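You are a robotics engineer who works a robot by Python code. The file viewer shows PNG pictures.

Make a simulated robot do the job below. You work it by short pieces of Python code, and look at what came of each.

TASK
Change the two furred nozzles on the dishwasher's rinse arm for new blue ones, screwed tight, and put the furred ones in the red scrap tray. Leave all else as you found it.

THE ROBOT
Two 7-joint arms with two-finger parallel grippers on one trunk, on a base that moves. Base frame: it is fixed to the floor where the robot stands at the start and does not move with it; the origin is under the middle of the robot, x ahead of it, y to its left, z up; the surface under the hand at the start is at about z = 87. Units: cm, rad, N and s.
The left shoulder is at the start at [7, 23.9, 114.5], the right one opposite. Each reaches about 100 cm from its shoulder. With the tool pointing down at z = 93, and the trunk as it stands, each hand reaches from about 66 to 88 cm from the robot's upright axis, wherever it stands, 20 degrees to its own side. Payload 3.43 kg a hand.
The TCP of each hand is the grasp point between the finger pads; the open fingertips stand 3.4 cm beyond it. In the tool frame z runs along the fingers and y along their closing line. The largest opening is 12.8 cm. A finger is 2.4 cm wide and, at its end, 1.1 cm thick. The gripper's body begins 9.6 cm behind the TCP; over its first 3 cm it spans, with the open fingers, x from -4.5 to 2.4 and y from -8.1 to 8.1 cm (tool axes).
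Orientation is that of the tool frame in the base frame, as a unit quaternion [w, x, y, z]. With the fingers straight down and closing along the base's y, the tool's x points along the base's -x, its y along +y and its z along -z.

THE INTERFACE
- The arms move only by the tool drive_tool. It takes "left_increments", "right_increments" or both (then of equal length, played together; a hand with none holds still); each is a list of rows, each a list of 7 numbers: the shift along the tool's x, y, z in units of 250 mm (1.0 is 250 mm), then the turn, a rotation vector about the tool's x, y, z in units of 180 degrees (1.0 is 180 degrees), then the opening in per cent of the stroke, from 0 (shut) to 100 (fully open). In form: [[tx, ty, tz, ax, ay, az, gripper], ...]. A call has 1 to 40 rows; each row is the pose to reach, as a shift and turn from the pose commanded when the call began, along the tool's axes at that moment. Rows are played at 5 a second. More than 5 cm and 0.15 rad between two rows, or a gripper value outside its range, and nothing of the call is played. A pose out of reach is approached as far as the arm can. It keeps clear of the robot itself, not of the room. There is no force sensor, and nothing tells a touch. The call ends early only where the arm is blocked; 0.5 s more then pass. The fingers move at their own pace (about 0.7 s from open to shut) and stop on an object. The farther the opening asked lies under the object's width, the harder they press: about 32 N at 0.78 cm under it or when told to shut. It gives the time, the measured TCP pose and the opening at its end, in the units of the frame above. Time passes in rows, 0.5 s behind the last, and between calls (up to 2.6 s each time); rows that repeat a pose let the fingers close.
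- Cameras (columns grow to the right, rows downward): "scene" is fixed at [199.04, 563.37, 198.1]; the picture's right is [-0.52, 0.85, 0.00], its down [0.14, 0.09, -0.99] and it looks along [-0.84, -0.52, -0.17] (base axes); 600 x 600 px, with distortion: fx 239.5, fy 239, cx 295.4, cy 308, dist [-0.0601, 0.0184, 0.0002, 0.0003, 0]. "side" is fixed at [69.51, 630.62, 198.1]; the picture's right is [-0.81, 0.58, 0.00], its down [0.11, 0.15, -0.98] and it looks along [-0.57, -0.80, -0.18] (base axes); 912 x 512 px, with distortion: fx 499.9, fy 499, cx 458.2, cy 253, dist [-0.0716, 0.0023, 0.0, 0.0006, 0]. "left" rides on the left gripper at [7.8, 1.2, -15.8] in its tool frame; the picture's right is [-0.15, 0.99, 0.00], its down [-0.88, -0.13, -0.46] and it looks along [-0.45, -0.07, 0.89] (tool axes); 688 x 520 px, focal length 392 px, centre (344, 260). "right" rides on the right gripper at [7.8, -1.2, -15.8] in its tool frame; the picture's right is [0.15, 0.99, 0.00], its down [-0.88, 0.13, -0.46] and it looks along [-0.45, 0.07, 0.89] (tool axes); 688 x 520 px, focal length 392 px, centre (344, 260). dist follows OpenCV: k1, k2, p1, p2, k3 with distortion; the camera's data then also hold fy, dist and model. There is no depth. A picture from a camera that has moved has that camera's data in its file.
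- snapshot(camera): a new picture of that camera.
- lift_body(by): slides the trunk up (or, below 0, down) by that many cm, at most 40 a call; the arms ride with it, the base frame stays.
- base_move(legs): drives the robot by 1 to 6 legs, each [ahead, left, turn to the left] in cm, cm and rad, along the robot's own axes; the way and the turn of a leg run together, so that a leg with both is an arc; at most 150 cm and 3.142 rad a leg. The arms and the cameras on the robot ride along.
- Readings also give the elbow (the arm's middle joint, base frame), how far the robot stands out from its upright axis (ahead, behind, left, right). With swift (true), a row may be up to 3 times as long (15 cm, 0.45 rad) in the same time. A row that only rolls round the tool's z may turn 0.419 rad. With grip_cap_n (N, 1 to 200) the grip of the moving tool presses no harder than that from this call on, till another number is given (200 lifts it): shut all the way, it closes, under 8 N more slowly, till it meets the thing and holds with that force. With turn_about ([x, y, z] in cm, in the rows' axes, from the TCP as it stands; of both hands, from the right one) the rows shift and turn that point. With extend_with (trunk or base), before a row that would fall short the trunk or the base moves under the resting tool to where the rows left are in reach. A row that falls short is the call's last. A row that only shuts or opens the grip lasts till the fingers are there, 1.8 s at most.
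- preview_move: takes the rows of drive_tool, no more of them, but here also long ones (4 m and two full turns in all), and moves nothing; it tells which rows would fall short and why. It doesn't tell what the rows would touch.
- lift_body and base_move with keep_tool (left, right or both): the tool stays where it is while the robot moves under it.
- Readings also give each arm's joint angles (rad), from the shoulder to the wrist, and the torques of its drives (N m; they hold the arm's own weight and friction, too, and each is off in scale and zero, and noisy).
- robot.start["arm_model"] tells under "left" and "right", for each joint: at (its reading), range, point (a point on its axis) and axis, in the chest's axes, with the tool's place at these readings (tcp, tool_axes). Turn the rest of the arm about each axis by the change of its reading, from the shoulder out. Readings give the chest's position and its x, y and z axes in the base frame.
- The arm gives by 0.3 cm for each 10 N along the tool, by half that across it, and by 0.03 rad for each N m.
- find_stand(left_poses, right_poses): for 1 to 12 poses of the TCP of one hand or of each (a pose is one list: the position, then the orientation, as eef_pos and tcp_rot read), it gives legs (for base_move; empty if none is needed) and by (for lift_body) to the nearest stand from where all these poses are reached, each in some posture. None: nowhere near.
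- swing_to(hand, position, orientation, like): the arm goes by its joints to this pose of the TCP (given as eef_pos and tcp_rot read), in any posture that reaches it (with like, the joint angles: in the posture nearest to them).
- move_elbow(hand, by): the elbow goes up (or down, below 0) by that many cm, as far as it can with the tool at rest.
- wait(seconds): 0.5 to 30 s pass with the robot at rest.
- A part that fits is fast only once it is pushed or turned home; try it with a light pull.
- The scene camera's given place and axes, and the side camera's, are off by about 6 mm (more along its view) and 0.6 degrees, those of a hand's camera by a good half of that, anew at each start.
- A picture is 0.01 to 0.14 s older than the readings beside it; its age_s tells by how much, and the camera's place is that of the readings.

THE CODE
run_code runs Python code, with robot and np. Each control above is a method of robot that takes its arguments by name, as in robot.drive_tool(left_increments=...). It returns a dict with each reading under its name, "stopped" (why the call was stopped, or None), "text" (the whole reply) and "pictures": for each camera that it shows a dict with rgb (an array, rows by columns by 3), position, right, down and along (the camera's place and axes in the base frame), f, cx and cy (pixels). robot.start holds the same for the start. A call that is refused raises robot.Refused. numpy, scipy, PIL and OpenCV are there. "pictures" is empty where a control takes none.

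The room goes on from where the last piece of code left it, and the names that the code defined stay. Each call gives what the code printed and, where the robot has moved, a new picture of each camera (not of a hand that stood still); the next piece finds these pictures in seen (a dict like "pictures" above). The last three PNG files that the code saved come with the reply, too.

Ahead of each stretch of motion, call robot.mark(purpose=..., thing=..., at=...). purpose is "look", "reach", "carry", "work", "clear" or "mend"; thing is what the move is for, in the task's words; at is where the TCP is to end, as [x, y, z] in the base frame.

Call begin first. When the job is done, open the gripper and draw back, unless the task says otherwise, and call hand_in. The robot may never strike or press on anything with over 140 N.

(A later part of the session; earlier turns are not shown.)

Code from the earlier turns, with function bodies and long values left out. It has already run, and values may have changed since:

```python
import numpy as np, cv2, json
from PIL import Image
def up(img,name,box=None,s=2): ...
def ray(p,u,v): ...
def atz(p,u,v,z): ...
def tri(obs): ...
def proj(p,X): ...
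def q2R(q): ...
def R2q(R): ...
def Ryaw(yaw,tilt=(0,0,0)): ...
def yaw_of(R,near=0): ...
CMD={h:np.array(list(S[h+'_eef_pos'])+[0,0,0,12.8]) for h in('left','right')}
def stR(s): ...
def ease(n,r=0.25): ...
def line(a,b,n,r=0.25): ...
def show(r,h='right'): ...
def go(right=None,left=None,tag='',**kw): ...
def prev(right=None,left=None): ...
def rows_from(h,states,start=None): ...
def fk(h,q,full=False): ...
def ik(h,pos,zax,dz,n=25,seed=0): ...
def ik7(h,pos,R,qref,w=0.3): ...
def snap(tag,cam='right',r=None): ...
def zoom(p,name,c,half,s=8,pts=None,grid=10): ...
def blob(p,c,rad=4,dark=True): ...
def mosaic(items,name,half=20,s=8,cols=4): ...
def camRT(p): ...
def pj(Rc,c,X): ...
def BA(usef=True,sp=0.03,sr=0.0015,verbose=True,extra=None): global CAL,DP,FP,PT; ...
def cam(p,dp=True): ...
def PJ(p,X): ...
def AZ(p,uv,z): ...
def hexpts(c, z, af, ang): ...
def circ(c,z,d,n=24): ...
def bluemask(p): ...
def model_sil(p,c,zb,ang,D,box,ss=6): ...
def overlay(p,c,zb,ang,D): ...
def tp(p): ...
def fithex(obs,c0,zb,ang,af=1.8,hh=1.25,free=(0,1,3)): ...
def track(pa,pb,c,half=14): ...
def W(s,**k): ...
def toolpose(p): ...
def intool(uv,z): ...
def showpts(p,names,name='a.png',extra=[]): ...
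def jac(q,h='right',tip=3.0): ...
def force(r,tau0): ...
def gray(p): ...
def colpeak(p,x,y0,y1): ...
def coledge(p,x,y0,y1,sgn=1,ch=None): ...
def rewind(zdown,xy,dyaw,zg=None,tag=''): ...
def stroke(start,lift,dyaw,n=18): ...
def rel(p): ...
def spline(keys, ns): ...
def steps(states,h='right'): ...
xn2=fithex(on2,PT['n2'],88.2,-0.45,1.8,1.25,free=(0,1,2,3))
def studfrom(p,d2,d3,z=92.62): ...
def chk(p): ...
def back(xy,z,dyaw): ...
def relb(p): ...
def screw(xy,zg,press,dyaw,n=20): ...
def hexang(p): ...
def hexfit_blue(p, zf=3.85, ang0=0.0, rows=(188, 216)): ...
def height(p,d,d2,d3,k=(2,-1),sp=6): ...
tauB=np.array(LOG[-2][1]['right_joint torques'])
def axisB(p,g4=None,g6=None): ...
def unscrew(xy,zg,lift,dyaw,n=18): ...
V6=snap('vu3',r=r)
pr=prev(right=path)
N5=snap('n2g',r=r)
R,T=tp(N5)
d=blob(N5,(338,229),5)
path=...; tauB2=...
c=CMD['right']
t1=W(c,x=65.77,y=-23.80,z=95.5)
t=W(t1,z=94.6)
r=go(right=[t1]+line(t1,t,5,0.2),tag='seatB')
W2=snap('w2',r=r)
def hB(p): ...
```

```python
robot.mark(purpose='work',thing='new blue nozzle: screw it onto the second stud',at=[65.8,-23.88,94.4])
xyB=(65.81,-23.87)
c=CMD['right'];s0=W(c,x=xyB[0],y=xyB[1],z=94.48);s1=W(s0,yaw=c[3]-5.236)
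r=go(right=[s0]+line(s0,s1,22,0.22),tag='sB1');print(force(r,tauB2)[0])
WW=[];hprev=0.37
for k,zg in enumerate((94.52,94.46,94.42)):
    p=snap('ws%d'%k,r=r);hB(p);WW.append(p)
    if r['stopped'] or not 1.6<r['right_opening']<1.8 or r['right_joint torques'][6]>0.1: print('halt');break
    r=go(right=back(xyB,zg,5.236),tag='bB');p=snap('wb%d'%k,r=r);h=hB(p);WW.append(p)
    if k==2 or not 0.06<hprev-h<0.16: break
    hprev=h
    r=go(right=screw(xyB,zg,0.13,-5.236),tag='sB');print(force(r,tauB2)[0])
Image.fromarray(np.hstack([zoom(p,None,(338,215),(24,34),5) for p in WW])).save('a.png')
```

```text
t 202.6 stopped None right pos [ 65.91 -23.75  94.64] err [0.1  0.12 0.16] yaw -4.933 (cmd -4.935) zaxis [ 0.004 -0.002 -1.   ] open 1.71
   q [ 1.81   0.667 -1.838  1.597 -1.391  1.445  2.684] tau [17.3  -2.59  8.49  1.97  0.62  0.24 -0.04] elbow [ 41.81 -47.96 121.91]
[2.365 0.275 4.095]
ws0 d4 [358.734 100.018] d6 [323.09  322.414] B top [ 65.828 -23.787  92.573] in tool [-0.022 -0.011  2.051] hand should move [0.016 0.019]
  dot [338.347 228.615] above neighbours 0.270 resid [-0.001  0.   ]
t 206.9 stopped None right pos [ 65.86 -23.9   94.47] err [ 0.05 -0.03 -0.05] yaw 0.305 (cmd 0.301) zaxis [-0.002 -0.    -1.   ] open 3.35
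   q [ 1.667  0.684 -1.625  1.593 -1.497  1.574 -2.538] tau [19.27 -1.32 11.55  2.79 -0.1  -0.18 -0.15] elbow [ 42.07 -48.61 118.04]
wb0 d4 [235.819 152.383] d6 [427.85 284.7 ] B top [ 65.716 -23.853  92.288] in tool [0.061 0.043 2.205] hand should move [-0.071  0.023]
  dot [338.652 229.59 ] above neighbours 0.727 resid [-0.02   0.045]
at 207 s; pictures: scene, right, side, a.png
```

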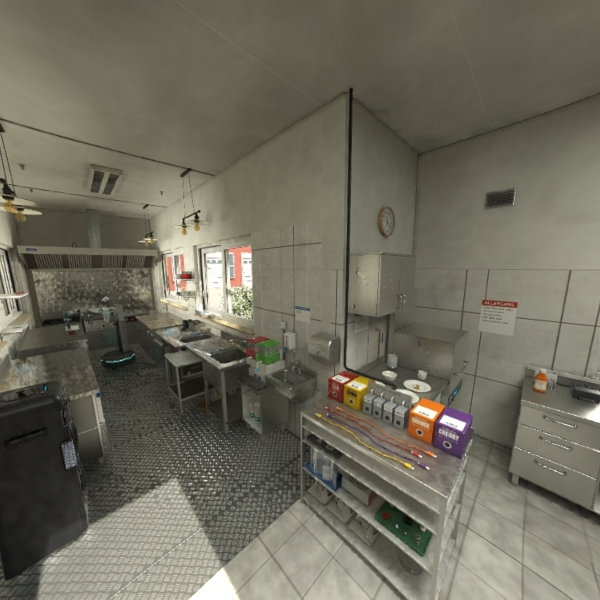

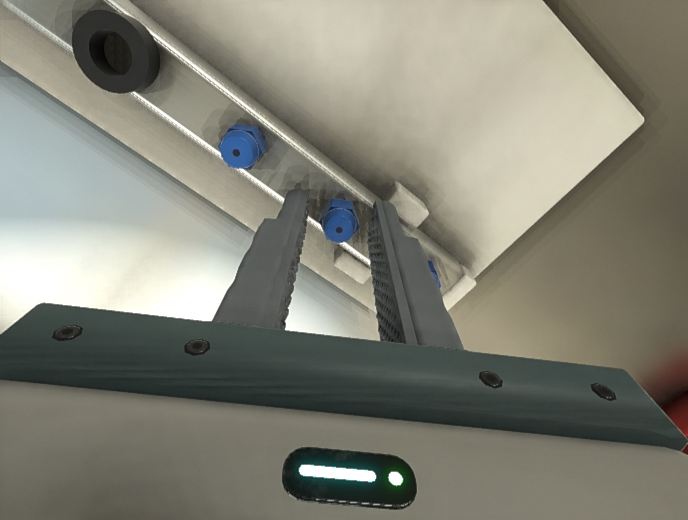

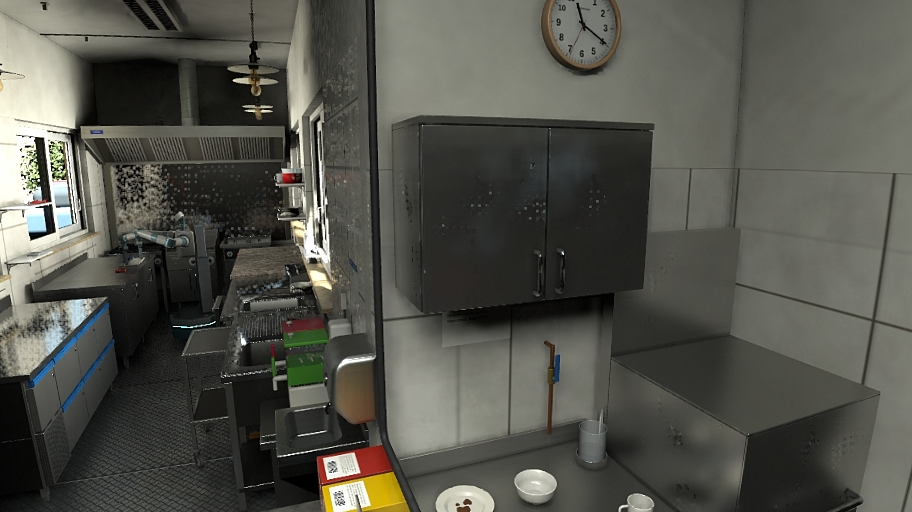

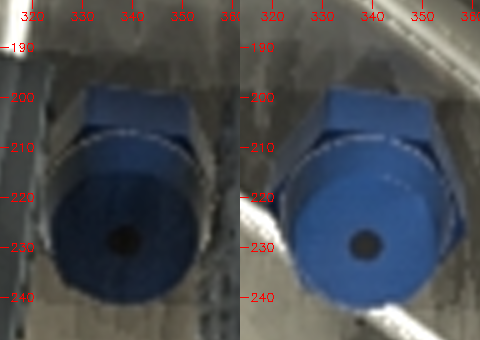

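```python
hprev=0.27;WW=[]
for k,(zg,zn) in enumerate(((94.52,94.46),(94.46,94.42))):
    r=go(right=screw(xyB,zg,0.13,-5.236),tag='sB');print(force(r,tauB2)[0])
    p=snap('ws%d'%(k+1),r=r);h=hB(p);WW.append(p)
    if r['stopped'] or not 1.6<r['right_opening']<1.8 or r['right_joint torques'][6]>0.1 or not 0.06<hprev-h<0.16: print('halt');break
    hprev=h
    r=go(right=back(xyB,zn,5.236 if k==0 else 4.189),tag='bB');p=snap('wb%d'%(k+1),r=r);WW.append(p);print('dot',blob(p,(338,229),6))
Image.fromarray(np.hstack([zoom(p,None,(338,215),(24,34),6) for p in WW])).save('a.png')
```

```text
t 212.1 stopped None right pos [ 65.78 -23.9   94.54] err [-0.03 -0.03  0.15] yaw -4.933 (cmd -4.935) zaxis [-0.002 -0.001 -1.   ] open 1.73
   q [ 1.805  0.668 -1.833  1.595 -1.393  1.452  2.684] tau [20.32 -2.61 10.7   1.09 -0.02 -0.35 -0.08] elbow [ 41.62 -48.17 121.98]
[-0.781 -0.008  0.043]
ws1 d4 [358.664 101.445] d6 [323.045 324.831] B top [ 65.746 -23.814  92.564] in tool [-0.066 -0.007  1.89 ] hand should move [0.021 0.063]
  dot [338.29  229.786] above neighbours 0.154 resid [-0.003  0.   ]
t 216.5 stopped None right pos [ 65.75 -23.95  94.5 ] err [-0.06 -0.08  0.04] yaw 0.301 (cmd 0.301) zaxis [-0.002 -0.    -1.   ] open 3.33
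   q [ 1.669  0.688 -1.623  1.599 -1.497  1.574 -2.536] tau [20.31 -1.43 11.26  2.57  0.09 -0.14 -0.12] elbow [ 42.02 -48.52 117.75]
dot [339.121 230.669]
t 221.8 stopped None right pos [ 65.7  -23.82  94.36] err [-0.11  0.05  0.03] yaw -4.931 (cmd -4.935) zaxis [ 0.  0. -1.] open 1.71
   q [ 1.803  0.67  -1.831  1.597 -1.395  1.452  2.684] tau [20.97 -1.89 12.29  1.05 -0.04 -0.03 -0.12] elbow [ 41.94 -48.15 121.6 ]
[-0.039  0.883 -2.416]
ws2 d4 [358.425 102.367] d6 [323.242 326.339] B top [ 65.729 -23.743  92.609] in tool [-0.092 -0.002  1.776] hand should move [0.022 0.09 ]
  dot [338.236 230.467] above neighbours 0.061 resid [-0.006  0.001]
t 226.2 stopped None right pos [ 65.85 -23.81  94.38] err [ 0.04  0.06 -0.04] yaw -0.745 (cmd -0.746) zaxis [-0.004 -0.005 -1.   ] open 3.33
   q [ 1.689  0.681 -1.655  1.593 -1.48   1.562 -1.487] tau [20.12 -1.65 11.35  1.99  0.13 -0.16 -0.06] elbow [ 42.08 -48.3  118.81]
dot [337.584 229.687]
at 226 s; pictures: scene, right, side, a.png
```

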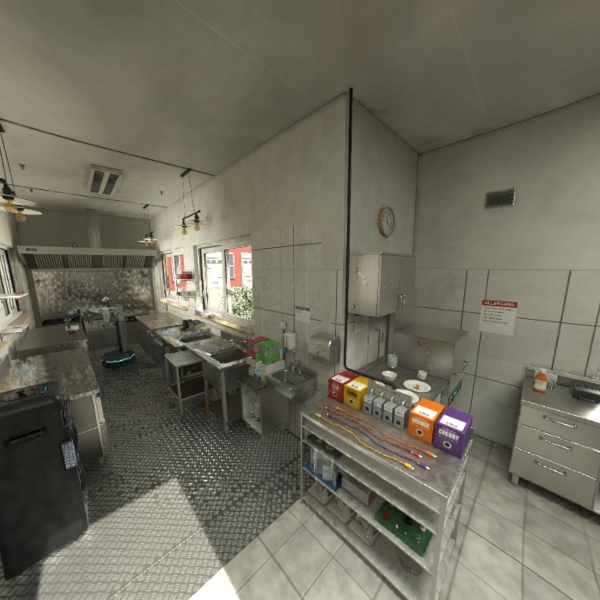

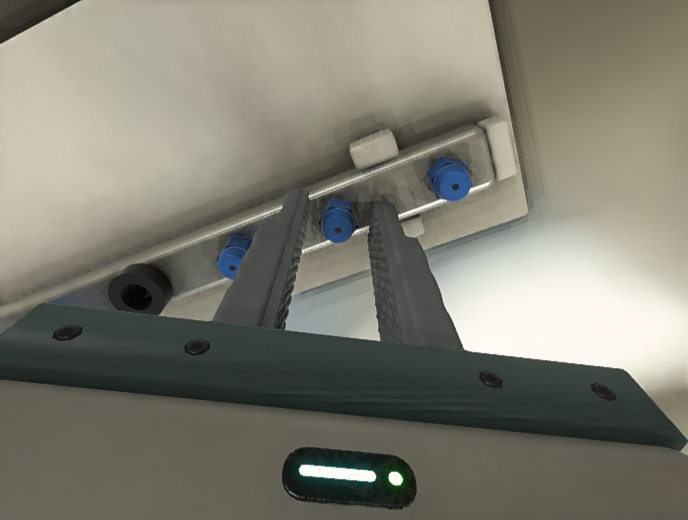

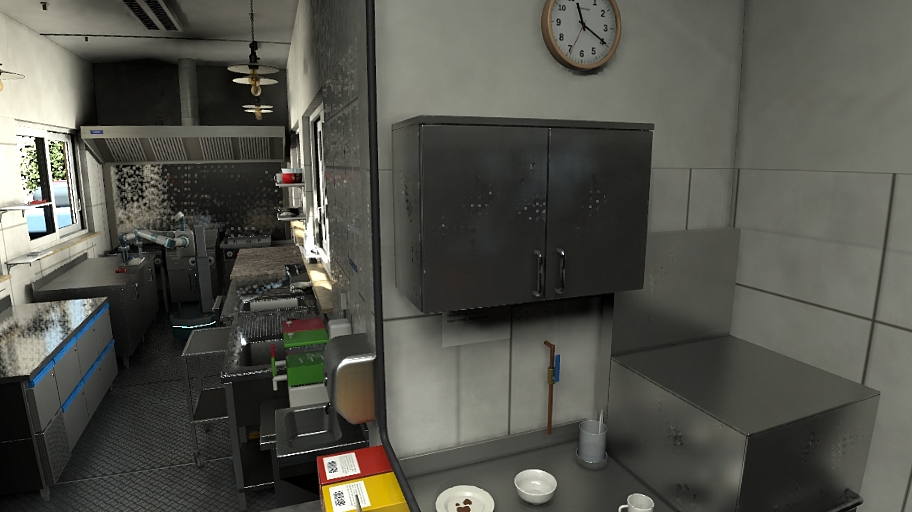

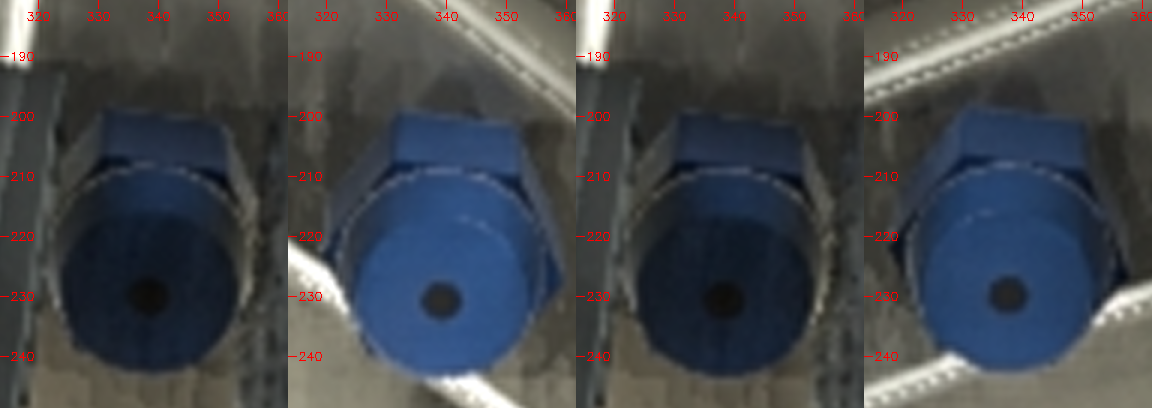

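```python
c=CMD['right'];s0=W(c,x=65.82,y=-23.87,z=94.42,op=0);s1=W(s0,z=94.35);s2=W(s1,yaw=c[3]-3.24)
r=go(right=[s0,s0,s1]+line(s1,s2,19,0.4),tag='sB4')
TB=[]
for i in range(6):
    p=snap('tb%d'%i,r=r);TB.append(p);a=hexfit_blue(p,ang0=-0.52)
    print('   hex in tool %.2f world %.2f'%(a,yaw_of(p['R'],CMD['right'][3])-a),'tau7',r['right_joint torques'][6],'open',r['right_opening'])
    if r['stopped'] or r['right_joint torques'][6]>0.17 or r['right_opening']>1.785: break
    c=CMD['right'];r=go(right=[W(c,yaw=c[3]-0.08)],tag='nipB')
hB(TB[-1])
Image.fromarray(np.hstack([zoom(p,None,(338,215),(24,34),6) for p in TB])).save('a.png')
```

```text
t 231.2 stopped None right pos [ 65.75 -23.95  94.37] err [-0.07 -0.08  0.02] yaw -3.969 (cmd -3.986) zaxis [ 0. -0. -1.] open 1.78
   q [ 1.756  0.677 -1.761  1.595 -1.431  1.491  1.726] tau [18.62 -2.32 10.43  1.06  0.25 -0.32  0.37] elbow [ 41.95 -48.6  120.4 ]
   hex in tool -0.58 world -3.39 tau7 0.37 open 1.78
tb0 d4 [453.223 176.903] d6 [236.985 273.956] B top [ 65.706 -23.946  92.506] in tool [-0.043 -0.005  1.862] hand should move [-0.026  0.035]
  dot [338.365 228.445] above neighbours 0.006 resid [-0.004 -0.004]
at 231 s; pictures: scene, right, side, a.png
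```

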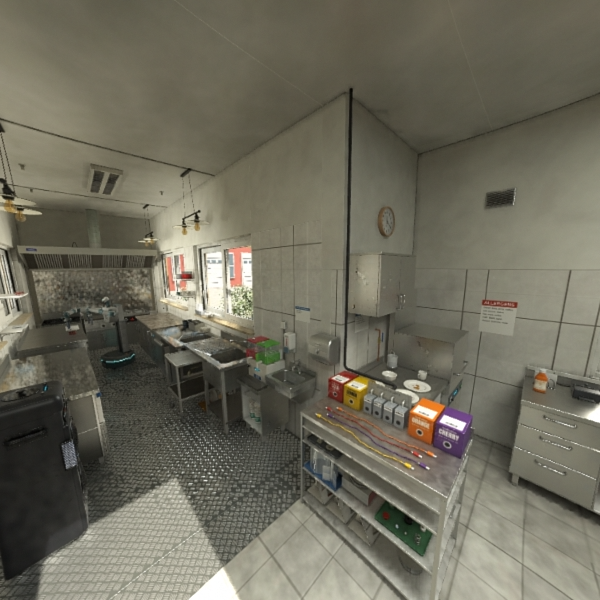

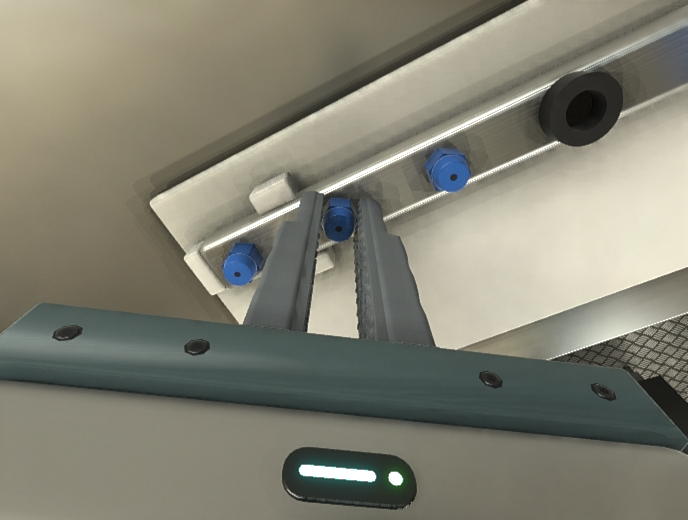

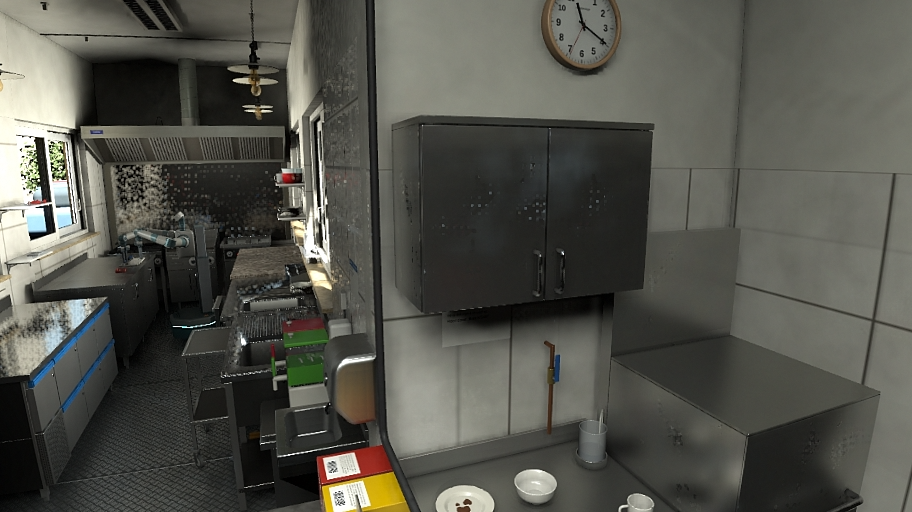

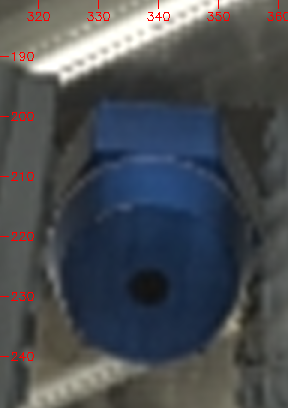

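```python
c=CMD['right'];o=W(c,op=3.4)
robot.mark(purpose='clear',thing='rinse arm with its new nozzles',at=[58,-35,113])
path=[o,o]+spline([o,W(o,z=98.5,op=3.6),W(o,x=58,y=-35,z=113,yaw=-3.5,op=12.8)],[4,10])
steps(path);pr=prev(right=path)
if 'every row' in pr['text']:
    r=go(right=path,tag='clear')
    E=snap('end',r=r)
    Aend=np.array([58.8,-54.16,92.62]);Bend=(PT['b4']+PT['b6'])/2
    pts=[Aend,PT['b2'],PT['b3'],PT['b4'],Bend,PT['b6']]
    ds=[blob(E,PJ(E,X)[0],3) for X in pts]
    for X,d in zip(pts,ds): print(X,AZ(E,d,92.62))
    zoom(E,'a.png',(335,140),(280,90),2,pts=[PJ(E,PT[n]) for n in('p1','p2','c1','e_fo')],grid=50)
    mosaic([(E,d,[]) for d in ds],'b.png',half=20,s=8,cols=3)
    Lf=snap('lend','left',r=r);zoom(Lf,'c.png',(90,350),(70,60),6)
```

```text
rows 16 max step 2.78 cm 0.072 rad
every row is in reach
t 235.0 stopped None right pos [ 58.13 -35.11 113.05] err [ 0.13 -0.11  0.05] yaw -3.500 (cmd -3.500) zaxis [ 0.004 -0.001 -1.   ] open 12.53
   q [ 2.033  0.916 -1.642  1.681 -1.258  1.829  1.152] tau [15.73 -5.94 10.4   0.37  0.07 -0.16 -0.16] elbow [ 32.47 -56.11 127.03]
[ 58.8  -54.16  92.62] [ 58.872 -54.189  92.62 ]
[ 60.172 -48.317  92.654] [ 60.228 -48.336  92.62 ]
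[ 61.516 -42.496  92.705] [ 61.591 -42.489  92.62 ]
[ 64.334 -29.797  92.6  ] [ 64.533 -29.816  92.62 ]
[ 65.691 -23.964  92.6  ] [ 65.89  -23.959  92.62 ]
[ 67.047 -18.131  92.6  ] [ 67.248 -18.114  92.62 ]
at 235 s; pictures: scene, right, side, a.png, b.png, c.png
```

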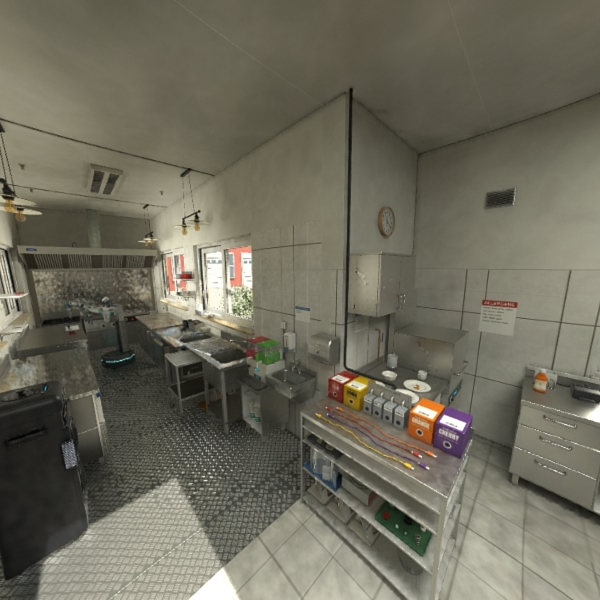

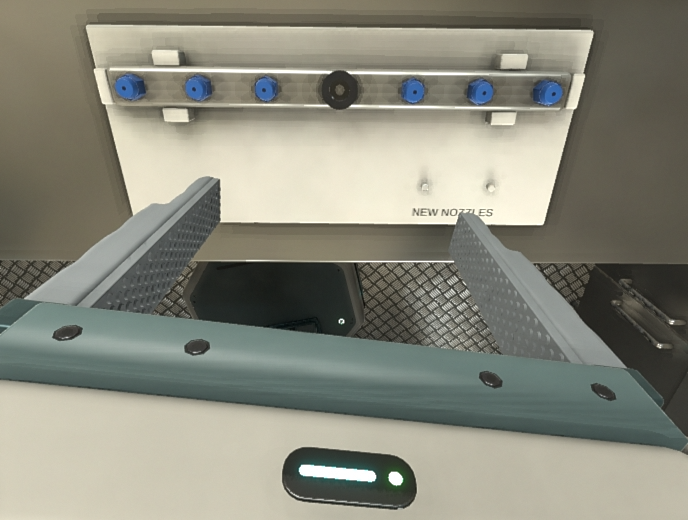

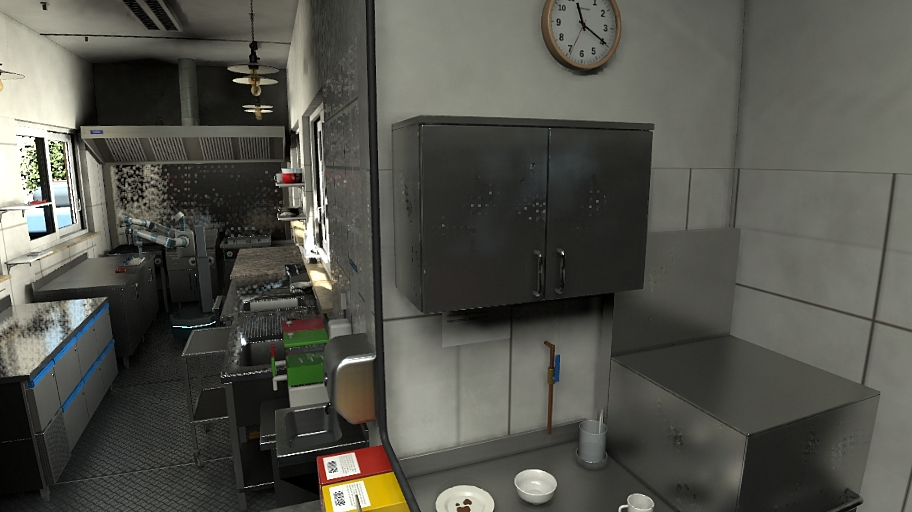

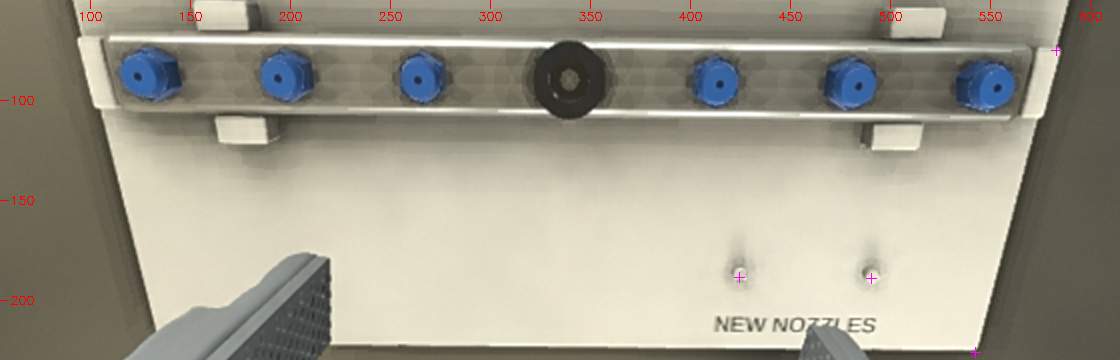

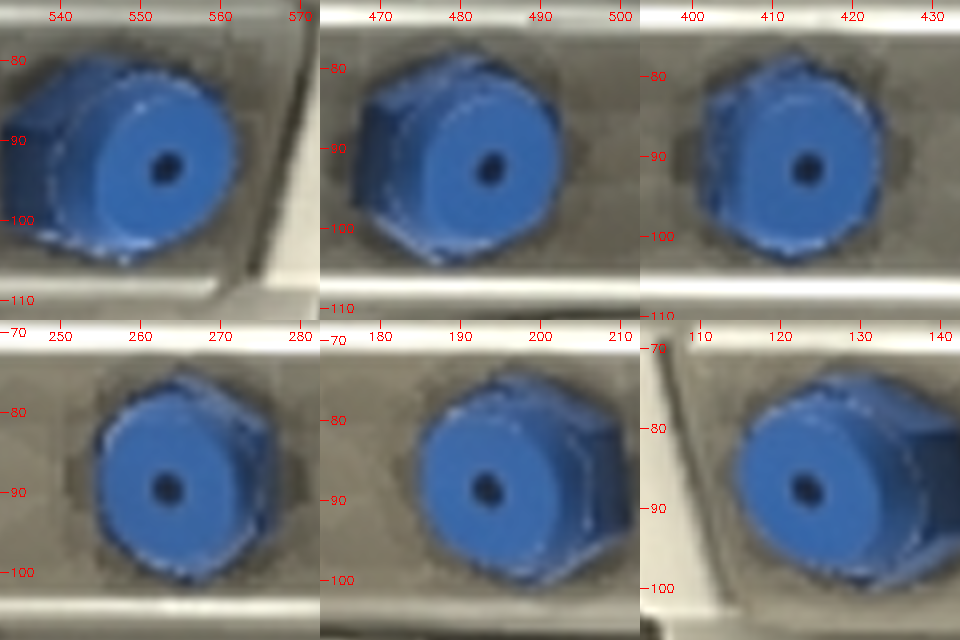

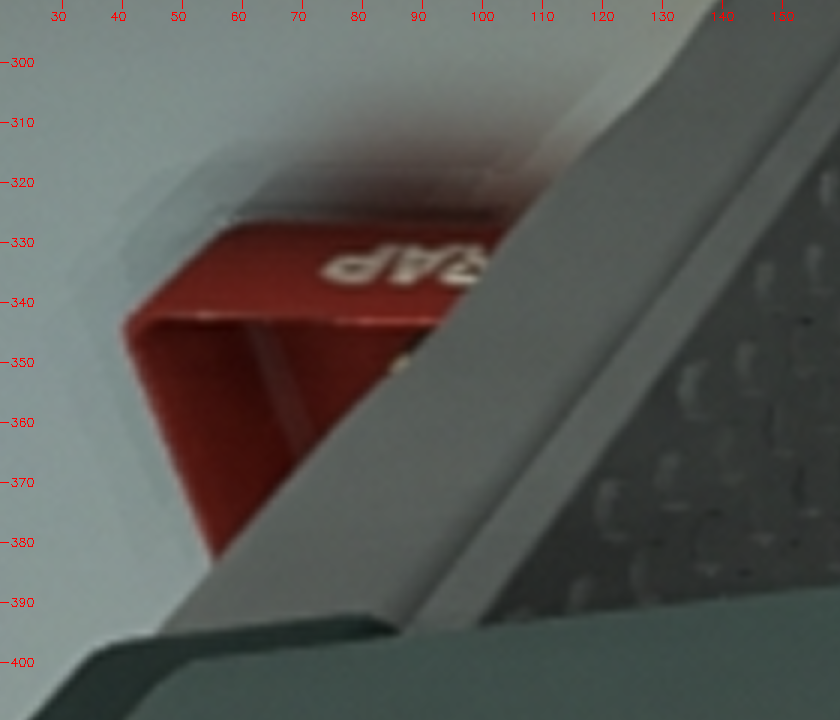

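Request:
hand_in()

```text
Handed in.
```

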